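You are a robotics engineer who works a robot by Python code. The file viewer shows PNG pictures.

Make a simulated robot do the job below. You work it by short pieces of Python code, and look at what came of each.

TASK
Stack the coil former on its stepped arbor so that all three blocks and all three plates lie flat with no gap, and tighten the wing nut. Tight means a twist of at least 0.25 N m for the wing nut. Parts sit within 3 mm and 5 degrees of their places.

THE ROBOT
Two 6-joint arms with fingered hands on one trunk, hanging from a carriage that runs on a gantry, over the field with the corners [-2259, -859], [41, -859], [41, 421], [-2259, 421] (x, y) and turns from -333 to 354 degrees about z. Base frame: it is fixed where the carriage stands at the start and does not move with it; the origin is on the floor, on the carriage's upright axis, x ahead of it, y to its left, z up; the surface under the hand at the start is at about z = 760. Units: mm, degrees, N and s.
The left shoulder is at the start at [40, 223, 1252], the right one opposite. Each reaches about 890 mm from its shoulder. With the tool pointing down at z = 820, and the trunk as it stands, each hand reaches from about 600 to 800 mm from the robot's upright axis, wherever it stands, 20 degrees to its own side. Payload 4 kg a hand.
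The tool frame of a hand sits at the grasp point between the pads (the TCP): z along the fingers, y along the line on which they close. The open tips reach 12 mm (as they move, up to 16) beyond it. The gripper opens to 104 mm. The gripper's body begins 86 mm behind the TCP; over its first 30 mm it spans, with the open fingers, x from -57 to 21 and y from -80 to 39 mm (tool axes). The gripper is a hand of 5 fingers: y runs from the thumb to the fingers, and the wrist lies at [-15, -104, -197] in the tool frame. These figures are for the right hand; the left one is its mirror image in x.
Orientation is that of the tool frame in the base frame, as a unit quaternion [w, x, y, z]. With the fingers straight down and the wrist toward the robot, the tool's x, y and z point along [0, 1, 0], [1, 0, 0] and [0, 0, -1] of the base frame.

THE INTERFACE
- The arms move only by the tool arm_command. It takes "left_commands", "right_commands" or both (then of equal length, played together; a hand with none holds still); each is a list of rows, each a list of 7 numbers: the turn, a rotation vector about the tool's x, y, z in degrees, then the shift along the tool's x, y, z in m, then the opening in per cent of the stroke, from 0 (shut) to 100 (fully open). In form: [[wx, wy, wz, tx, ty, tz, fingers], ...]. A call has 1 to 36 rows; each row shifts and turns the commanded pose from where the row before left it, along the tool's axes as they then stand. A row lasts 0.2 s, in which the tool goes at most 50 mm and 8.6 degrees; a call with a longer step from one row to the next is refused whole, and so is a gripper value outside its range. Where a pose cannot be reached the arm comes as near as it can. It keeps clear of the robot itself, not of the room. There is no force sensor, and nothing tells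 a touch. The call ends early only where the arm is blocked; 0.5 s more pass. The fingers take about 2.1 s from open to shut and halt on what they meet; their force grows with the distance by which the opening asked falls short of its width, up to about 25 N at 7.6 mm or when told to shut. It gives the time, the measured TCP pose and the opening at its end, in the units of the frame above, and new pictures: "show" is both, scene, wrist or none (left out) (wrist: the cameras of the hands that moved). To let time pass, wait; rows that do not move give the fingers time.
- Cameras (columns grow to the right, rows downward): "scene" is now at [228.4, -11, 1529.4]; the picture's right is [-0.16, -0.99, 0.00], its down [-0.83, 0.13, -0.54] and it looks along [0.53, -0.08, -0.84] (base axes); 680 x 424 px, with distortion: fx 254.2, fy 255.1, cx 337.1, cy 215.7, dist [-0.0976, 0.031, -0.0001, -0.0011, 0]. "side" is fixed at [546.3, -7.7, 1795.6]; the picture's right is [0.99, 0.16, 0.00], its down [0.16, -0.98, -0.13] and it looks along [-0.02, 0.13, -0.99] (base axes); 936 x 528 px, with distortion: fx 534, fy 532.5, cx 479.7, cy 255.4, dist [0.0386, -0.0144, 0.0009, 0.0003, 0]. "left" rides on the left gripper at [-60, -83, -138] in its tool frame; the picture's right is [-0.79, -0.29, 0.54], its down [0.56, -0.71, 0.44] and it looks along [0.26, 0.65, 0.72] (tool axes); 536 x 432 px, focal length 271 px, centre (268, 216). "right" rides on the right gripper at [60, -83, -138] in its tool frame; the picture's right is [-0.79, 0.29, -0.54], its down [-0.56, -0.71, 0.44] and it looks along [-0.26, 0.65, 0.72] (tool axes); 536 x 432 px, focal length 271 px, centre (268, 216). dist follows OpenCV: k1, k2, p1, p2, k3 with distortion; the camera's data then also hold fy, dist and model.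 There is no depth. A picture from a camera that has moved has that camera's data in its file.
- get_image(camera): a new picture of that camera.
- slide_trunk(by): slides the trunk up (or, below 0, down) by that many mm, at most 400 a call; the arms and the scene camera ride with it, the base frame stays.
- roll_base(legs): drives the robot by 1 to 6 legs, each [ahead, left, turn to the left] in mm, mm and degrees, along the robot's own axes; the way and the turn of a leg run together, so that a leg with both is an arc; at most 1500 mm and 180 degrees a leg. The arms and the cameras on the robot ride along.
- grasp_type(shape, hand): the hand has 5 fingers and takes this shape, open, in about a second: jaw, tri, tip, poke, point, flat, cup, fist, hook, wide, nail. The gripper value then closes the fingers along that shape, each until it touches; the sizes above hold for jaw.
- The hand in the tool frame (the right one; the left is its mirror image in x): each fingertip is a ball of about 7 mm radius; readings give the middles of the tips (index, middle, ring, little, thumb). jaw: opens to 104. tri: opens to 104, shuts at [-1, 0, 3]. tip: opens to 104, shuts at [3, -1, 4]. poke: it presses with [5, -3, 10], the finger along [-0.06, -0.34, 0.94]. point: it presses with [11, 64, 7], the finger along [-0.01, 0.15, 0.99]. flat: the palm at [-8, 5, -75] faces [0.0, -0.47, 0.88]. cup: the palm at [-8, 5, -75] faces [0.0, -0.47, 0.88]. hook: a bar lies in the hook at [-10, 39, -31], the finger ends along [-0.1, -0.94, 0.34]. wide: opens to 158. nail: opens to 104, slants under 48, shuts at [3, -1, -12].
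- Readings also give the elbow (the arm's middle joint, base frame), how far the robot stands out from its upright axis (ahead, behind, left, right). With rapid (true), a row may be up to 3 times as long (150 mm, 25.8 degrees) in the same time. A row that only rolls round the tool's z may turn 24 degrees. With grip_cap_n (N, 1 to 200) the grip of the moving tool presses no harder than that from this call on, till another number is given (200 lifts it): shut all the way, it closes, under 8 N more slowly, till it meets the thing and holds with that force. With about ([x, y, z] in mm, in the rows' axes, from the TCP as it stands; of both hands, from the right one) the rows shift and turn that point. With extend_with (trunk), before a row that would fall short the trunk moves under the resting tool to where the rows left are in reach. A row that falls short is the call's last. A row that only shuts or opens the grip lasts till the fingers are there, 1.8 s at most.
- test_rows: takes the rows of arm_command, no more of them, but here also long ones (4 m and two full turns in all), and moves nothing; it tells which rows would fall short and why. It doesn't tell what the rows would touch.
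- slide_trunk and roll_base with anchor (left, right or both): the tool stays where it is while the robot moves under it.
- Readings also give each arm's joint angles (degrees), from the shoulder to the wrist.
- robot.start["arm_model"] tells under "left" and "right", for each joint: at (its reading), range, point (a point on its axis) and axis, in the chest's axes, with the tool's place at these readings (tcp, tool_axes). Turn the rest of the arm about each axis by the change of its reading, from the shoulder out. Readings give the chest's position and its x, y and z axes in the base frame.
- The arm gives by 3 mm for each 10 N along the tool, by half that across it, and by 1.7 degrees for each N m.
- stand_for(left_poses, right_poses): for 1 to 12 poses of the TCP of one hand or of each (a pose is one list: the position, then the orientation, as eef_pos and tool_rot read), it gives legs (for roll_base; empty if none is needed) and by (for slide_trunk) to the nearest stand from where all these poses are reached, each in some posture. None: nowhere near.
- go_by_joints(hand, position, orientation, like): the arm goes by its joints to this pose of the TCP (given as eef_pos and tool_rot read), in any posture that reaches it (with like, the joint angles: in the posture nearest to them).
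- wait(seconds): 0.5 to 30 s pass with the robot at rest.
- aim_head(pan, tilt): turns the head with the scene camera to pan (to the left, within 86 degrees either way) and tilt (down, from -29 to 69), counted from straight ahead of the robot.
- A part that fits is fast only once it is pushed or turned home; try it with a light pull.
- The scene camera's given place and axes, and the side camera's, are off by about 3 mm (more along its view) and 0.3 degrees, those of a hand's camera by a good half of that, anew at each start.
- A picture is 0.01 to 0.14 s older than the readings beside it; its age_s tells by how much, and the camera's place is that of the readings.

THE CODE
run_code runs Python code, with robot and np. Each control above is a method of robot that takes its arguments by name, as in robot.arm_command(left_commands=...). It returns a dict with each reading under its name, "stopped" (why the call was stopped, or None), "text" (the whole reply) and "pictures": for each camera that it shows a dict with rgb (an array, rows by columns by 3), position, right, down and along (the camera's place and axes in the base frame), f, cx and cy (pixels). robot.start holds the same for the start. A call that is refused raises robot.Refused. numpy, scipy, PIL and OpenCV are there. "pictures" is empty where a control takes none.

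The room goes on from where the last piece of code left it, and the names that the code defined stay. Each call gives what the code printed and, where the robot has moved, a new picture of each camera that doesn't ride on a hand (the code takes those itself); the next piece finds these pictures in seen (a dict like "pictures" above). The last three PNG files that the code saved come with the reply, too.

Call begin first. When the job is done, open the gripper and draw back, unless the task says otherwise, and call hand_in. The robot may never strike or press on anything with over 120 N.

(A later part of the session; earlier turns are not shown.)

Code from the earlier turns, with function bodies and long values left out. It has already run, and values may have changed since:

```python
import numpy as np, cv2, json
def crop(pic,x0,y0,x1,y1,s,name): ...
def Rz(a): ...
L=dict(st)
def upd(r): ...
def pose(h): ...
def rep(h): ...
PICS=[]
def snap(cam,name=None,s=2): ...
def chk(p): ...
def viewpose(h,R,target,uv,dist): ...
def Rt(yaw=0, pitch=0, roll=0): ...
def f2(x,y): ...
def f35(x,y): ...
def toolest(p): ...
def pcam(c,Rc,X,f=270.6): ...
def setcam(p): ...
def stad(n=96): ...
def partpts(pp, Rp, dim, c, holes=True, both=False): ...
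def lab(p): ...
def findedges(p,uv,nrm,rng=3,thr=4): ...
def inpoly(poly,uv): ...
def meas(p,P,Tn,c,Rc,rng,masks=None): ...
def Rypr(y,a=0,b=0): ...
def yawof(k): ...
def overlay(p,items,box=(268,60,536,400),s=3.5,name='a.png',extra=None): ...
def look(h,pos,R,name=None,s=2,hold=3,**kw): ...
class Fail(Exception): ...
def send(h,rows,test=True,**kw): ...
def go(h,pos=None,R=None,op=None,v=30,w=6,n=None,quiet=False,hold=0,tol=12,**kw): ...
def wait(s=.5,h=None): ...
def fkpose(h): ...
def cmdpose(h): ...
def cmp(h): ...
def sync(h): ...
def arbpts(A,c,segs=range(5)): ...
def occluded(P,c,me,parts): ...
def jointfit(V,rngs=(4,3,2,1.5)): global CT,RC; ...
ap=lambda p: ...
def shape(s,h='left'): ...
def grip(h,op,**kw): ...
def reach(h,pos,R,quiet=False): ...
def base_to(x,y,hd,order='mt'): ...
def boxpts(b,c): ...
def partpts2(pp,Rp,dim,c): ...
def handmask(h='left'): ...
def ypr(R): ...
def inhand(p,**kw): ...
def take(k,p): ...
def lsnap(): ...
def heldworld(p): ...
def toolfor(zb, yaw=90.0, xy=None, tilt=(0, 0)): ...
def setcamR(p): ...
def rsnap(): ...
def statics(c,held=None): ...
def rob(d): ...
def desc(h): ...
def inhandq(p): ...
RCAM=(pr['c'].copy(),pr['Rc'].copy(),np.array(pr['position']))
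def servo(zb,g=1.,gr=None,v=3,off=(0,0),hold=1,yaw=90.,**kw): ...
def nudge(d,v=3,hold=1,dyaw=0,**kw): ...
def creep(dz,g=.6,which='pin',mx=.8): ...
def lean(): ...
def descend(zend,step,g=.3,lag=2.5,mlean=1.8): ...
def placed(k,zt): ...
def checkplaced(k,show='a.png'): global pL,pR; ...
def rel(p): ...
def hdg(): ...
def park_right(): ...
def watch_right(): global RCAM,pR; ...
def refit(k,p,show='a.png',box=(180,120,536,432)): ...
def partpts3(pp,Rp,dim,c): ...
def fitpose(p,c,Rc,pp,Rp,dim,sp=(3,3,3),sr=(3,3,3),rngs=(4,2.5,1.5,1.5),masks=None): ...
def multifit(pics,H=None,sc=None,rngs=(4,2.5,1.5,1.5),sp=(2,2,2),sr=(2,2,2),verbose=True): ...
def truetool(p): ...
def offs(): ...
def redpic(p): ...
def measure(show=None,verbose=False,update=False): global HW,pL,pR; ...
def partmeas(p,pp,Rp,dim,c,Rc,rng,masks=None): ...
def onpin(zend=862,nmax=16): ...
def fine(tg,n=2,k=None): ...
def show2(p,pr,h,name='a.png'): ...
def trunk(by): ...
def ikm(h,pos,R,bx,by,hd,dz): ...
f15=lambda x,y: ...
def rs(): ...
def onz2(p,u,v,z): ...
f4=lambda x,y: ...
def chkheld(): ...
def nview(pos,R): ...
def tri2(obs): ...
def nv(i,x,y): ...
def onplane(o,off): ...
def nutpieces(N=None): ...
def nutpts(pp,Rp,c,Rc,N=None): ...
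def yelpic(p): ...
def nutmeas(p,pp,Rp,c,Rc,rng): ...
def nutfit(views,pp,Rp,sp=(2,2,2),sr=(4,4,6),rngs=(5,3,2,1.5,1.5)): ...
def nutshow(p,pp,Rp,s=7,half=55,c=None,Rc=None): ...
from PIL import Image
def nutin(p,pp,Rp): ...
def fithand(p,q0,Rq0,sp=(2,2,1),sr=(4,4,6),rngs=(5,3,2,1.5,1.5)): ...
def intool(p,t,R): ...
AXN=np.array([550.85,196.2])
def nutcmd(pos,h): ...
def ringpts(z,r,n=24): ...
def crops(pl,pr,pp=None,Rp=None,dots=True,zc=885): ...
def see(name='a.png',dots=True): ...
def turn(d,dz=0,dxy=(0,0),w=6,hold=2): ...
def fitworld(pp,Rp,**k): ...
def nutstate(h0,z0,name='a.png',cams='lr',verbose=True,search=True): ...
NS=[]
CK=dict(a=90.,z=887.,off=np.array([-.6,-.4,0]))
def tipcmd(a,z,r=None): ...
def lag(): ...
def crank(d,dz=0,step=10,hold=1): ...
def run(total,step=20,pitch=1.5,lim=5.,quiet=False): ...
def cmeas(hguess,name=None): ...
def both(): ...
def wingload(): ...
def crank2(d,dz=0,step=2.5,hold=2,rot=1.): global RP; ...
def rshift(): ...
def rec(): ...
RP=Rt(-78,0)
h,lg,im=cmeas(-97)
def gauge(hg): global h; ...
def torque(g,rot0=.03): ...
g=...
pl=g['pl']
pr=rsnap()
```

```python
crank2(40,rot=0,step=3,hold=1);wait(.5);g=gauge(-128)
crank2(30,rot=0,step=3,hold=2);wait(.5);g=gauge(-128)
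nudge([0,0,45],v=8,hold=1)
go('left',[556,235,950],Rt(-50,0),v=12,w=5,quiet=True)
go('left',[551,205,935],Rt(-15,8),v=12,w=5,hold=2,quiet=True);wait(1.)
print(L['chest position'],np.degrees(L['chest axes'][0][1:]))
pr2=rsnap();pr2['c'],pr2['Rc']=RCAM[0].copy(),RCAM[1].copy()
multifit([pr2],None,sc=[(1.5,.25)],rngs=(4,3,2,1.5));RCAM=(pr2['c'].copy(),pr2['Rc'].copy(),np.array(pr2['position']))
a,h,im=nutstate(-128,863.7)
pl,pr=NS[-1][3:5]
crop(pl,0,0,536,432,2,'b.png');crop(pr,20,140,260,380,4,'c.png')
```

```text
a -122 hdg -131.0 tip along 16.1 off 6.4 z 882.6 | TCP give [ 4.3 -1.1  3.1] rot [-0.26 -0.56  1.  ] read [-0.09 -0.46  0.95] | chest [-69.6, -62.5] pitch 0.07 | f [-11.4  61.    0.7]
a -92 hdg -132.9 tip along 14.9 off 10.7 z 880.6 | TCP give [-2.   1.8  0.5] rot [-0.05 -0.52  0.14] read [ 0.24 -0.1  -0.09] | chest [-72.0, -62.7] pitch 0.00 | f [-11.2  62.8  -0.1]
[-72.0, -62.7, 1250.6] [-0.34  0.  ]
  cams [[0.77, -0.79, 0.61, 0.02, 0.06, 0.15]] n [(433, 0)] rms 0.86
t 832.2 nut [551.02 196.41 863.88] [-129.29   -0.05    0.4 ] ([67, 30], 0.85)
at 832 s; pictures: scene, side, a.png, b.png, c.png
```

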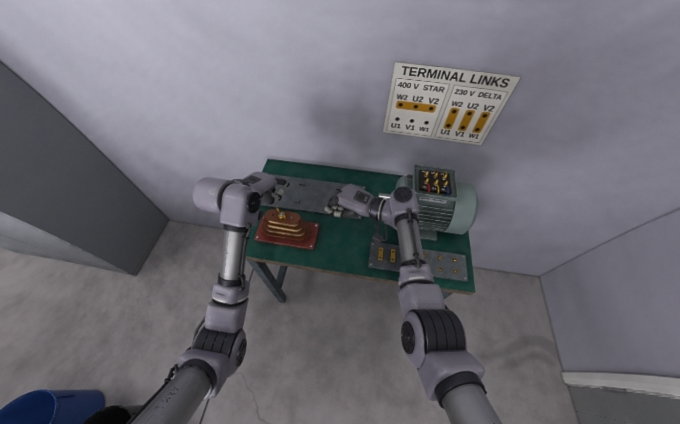

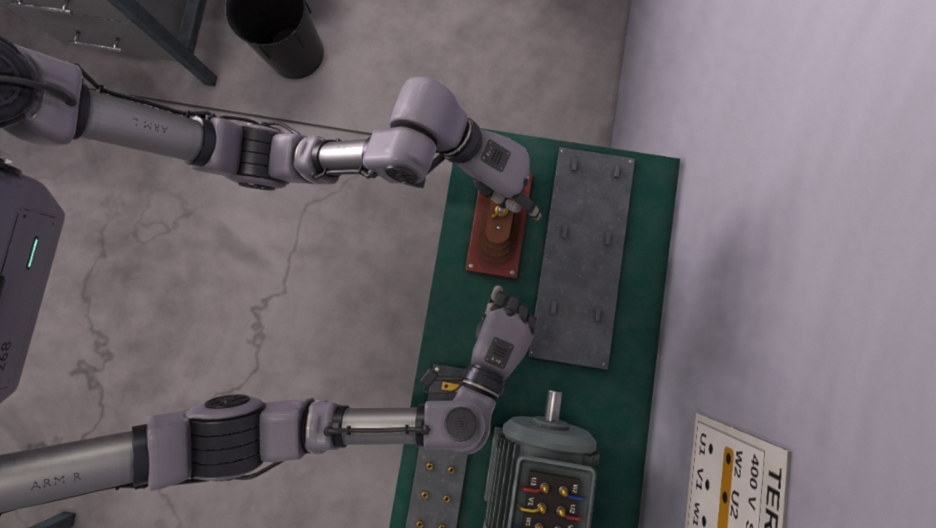

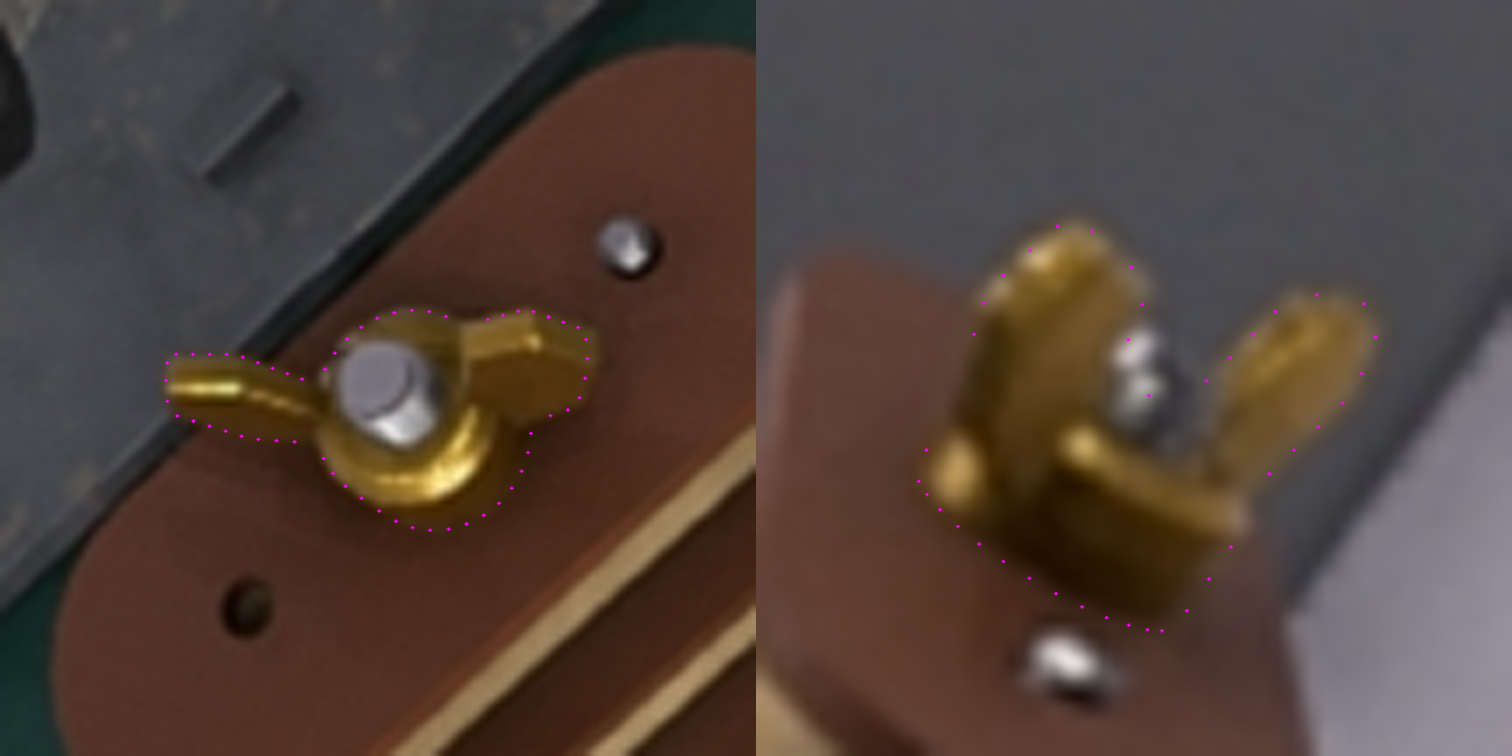

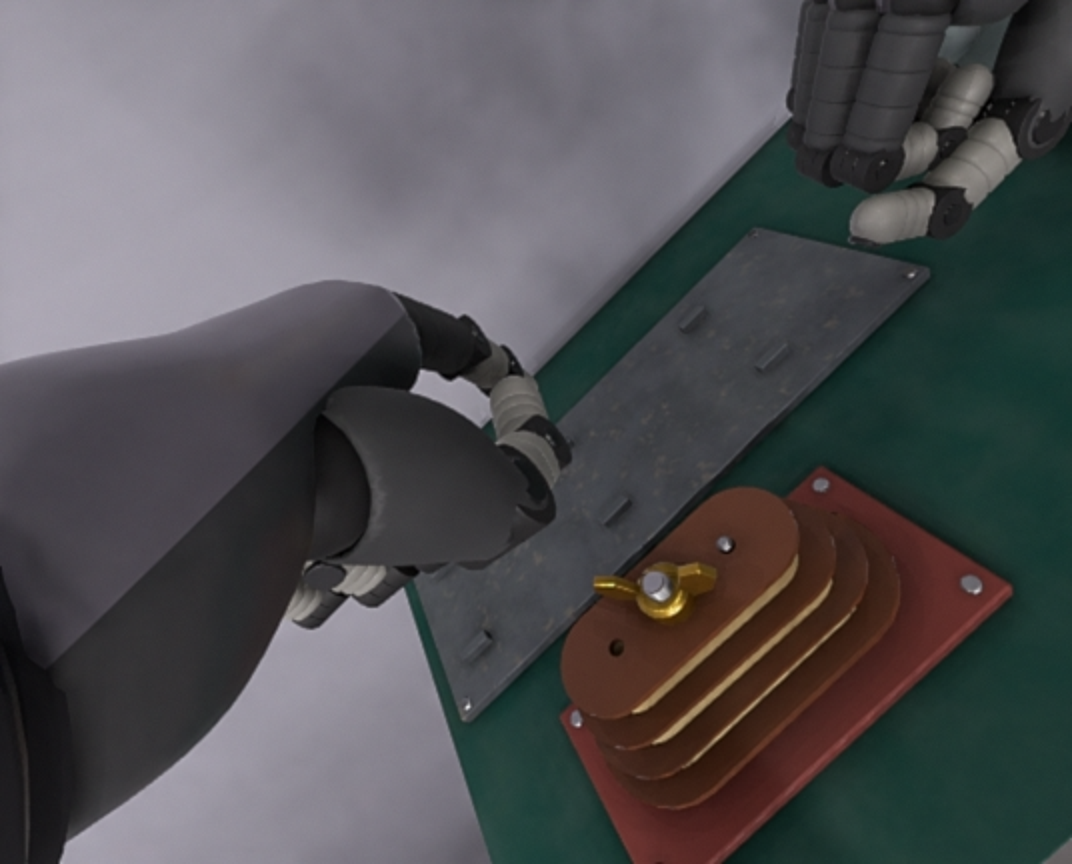

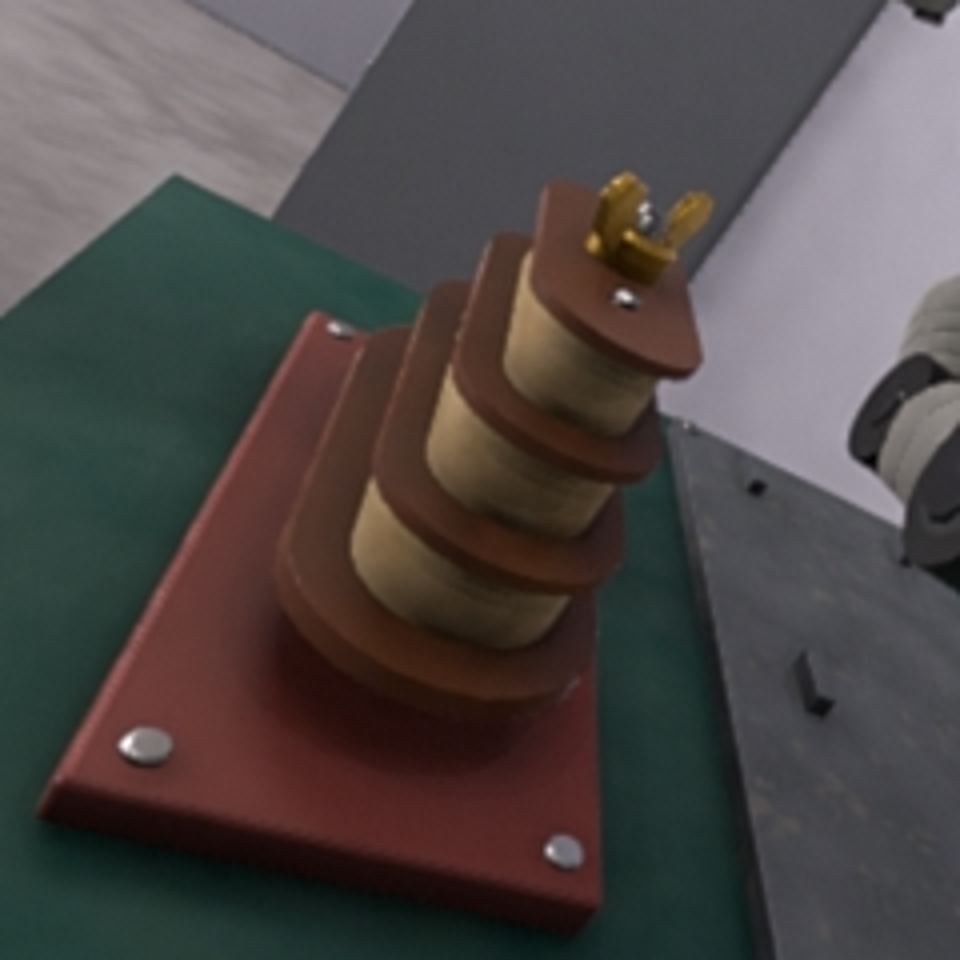

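```python
park_right()
go('left',[535,250,950],Rt(-10,10),v=15,w=5,quiet=True)
shape('fist','left');wait(.5)
go('left',[480,290,915],Rt(0,30),v=15,w=5,quiet=True)
if reach('left',[478,287,817],Rt(-18,48)):
    go('left',[478,287,817],Rt(-18,48),v=10,w=4,hold=2);wait(.5)
pl=lsnap();multifit([pl],None)
crop(pl,0,0,536,432,2,'b.png')
u,v=pcam(pl['c'],pl['Rc'],np.array([*AXN,835.]))[0].astype(int);print(u,v)
x0,y0=max(0,min(u-130,536-260)),max(0,min(v-140,432-280))
crop(pl,x0,y0,x0+260,y0+280,5,'c.png')
```

```text
left [478 287 817] [ -6.49  34.74   0.    95.8  111.13 -14.71 -77.47] 0.0 every row is in reach
left t 842.9 pos [477.  289.  820.1] err [-1.   2.   3.1] roterr [0.3, -0.33, -0.2] open 0.1 q [-6.6, 35.4, 0.0, 96.1, 112.0, -14.6, -78.1] chest z 1250.6
  cams [[-0.81, 0.29, -0.23, -0.12, -0.03, 0.03]] n [(435, 0)] rms 0.95
340 183
at 843 s; pictures: scene, side, b.png, c.png
```

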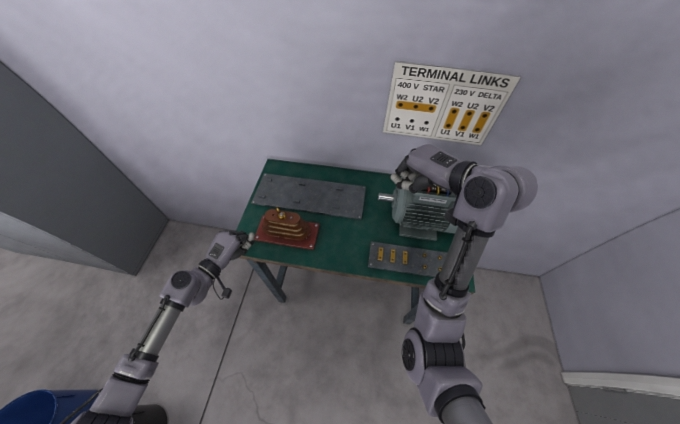

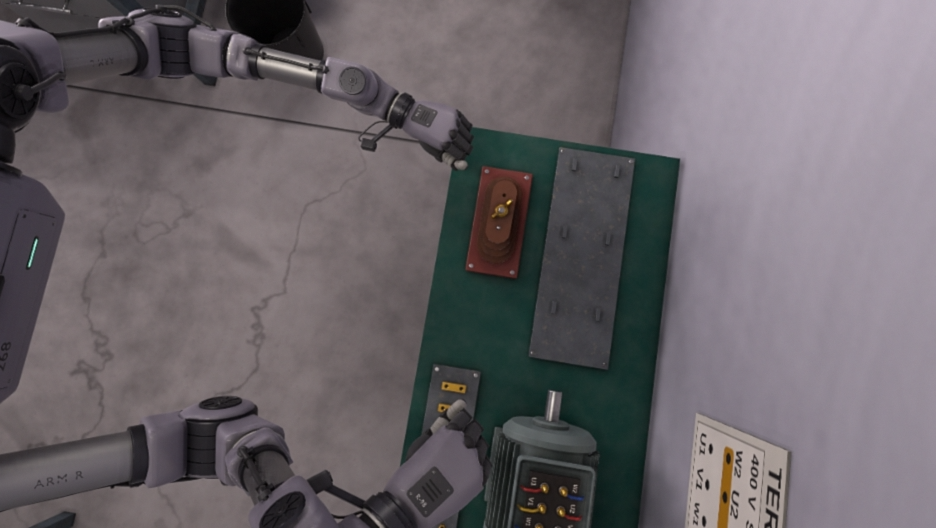

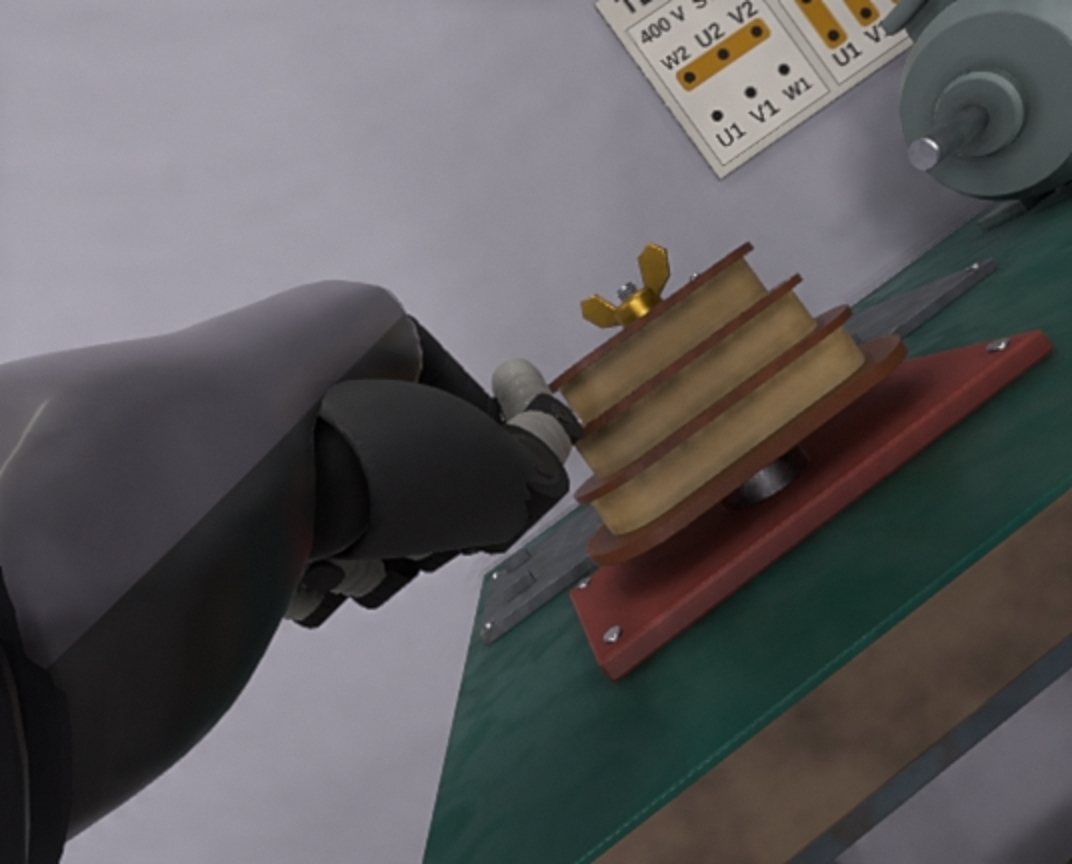

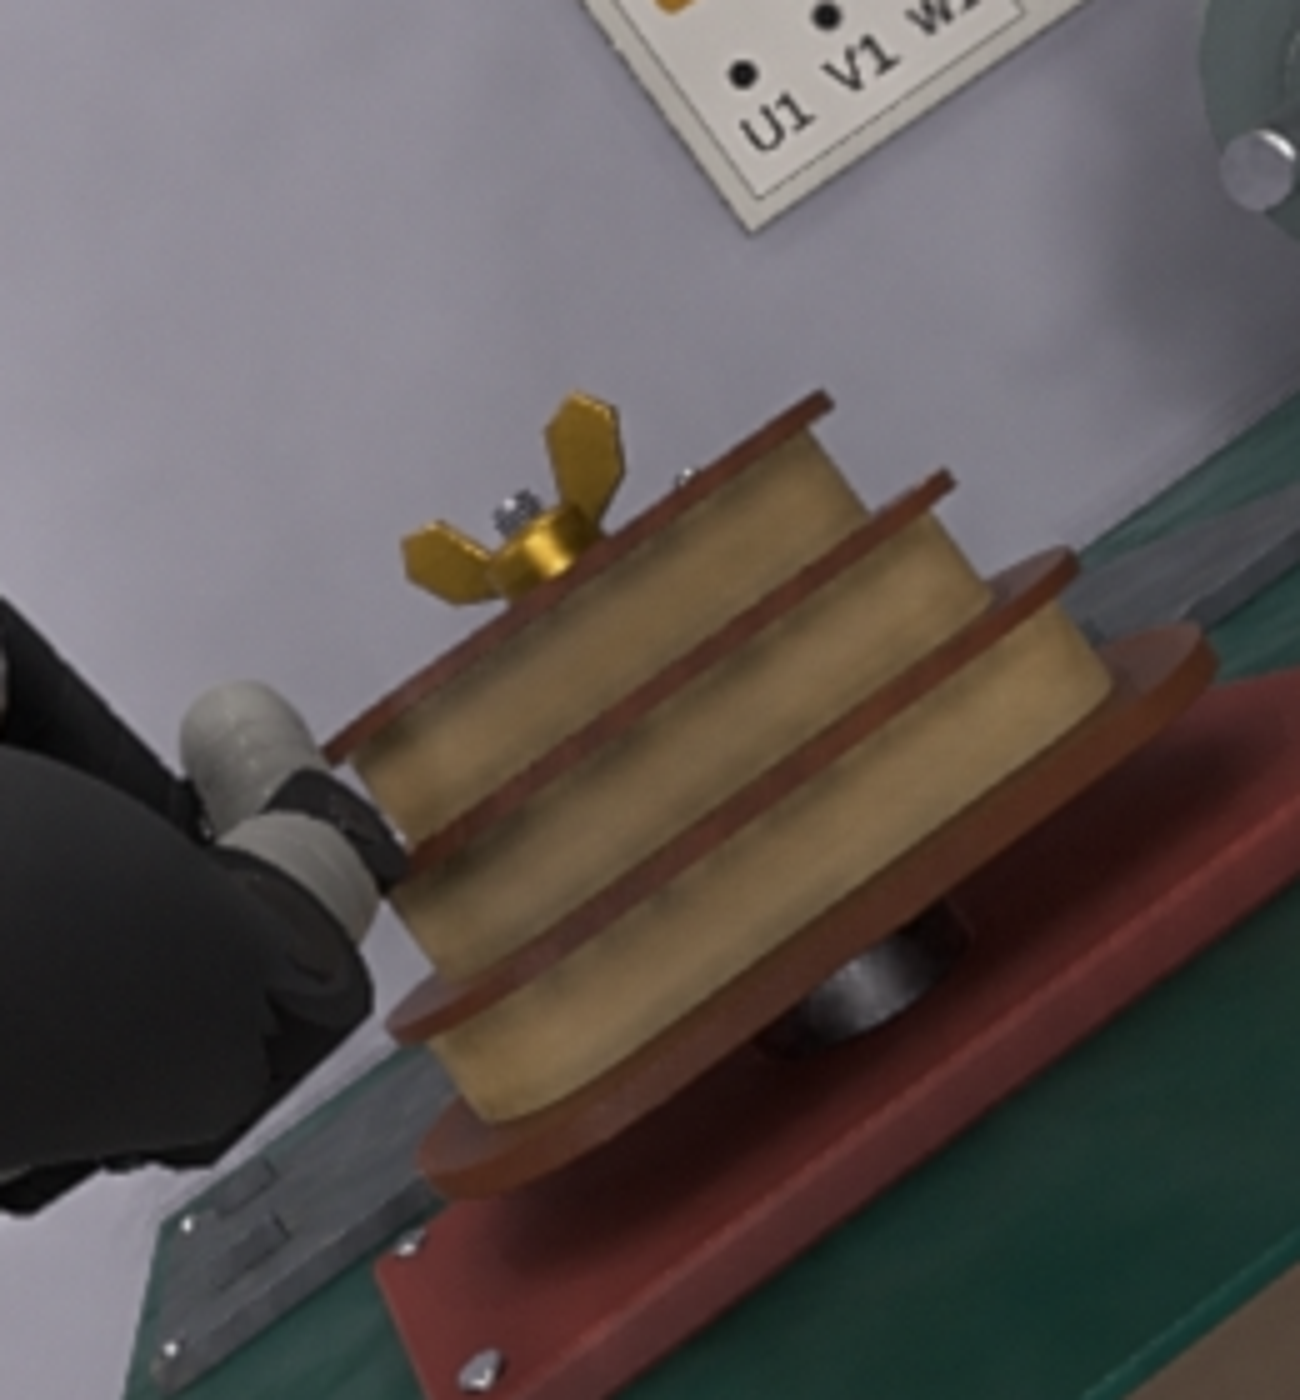

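```python
go('left',[478,292,915],Rt(0,30),v=15,w=5,quiet=True)
go('left',[520,310,1020],Rt(0,20),v=20,w=5,quiet=True)
base_to(-290,-62,0)
shape('jaw','left');shape('jaw','right');wait(3.)
print(L['left_eef_pos'],L['left_opening'],L['right_eef_pos'],L['right_opening'])
ps=snap('side');crop(ps,380,110,720,528,3,'a.png')
first=[p for p in PICS if p['cam']=='side'][0] if any(p['cam']=='side' for p in PICS) else None
if 'side' in robot.start['pictures']: first=robot.start['pictures']['side']
Image.fromarray(np.hstack([cv2.resize(q['rgb'][110:528,380:720],None,fx=2.5,fy=2.5,interpolation=cv2.INTER_CUBIC) for q in (first,ps)])).save('a.png')
```

```text
base [-286.1, -60.3, 0.0] [-288.5, -62.0, 1251.2] L [ 304.76  312.78 1020.97] [ 304.4  312.4 1021.5] R [ 330.47 -126.71 1097.95]
[304.4, 312.4, 1021.5] 96.9 [330.2, -126.7, 1097.7] 102.8
at 856 s; pictures: scene, side, a.png
```

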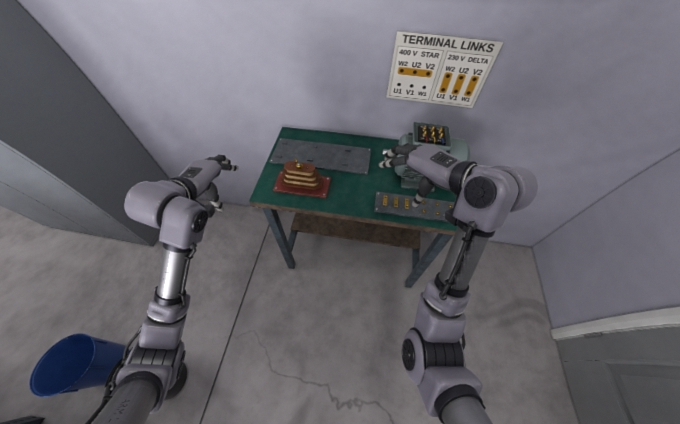

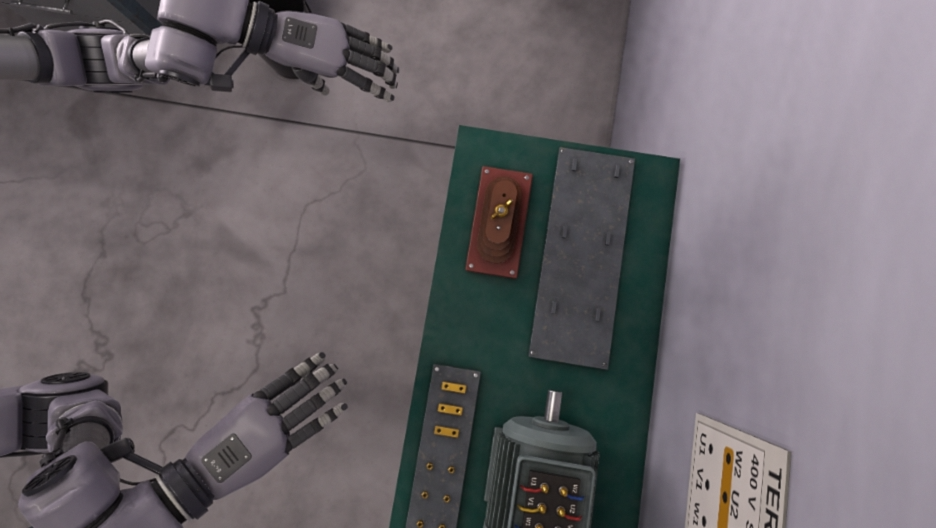

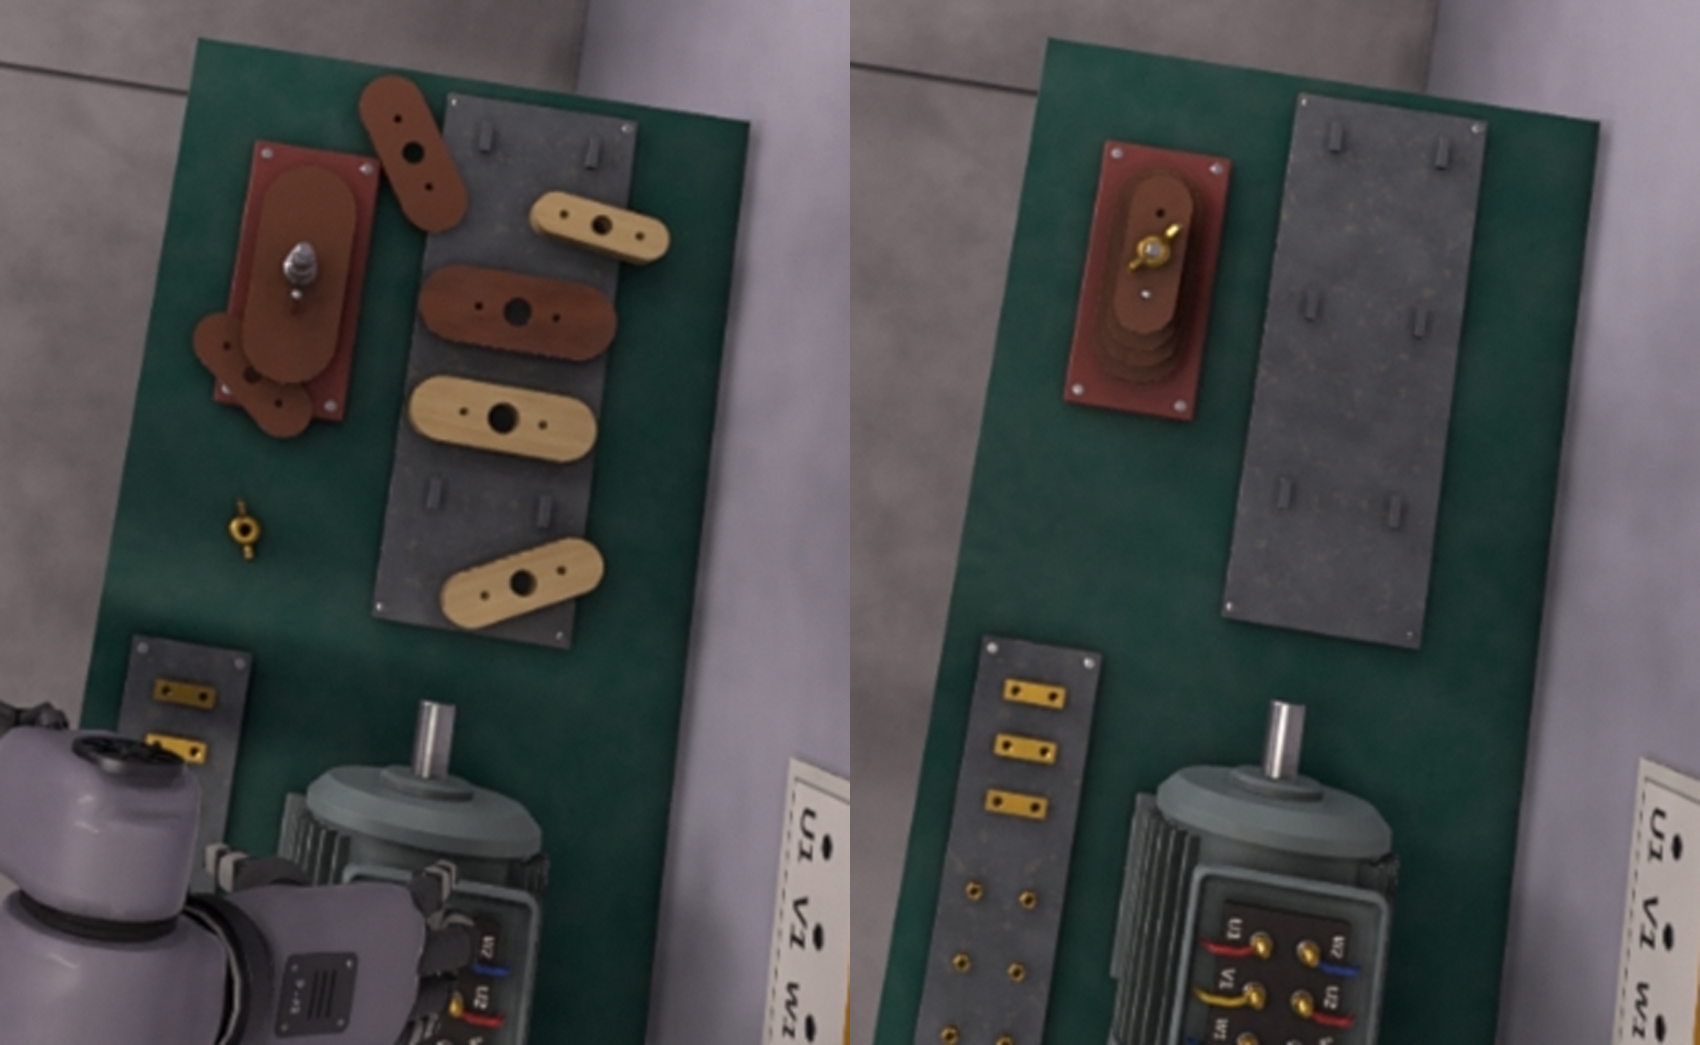

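Request:
hand_in()

```text
Handed in.
```

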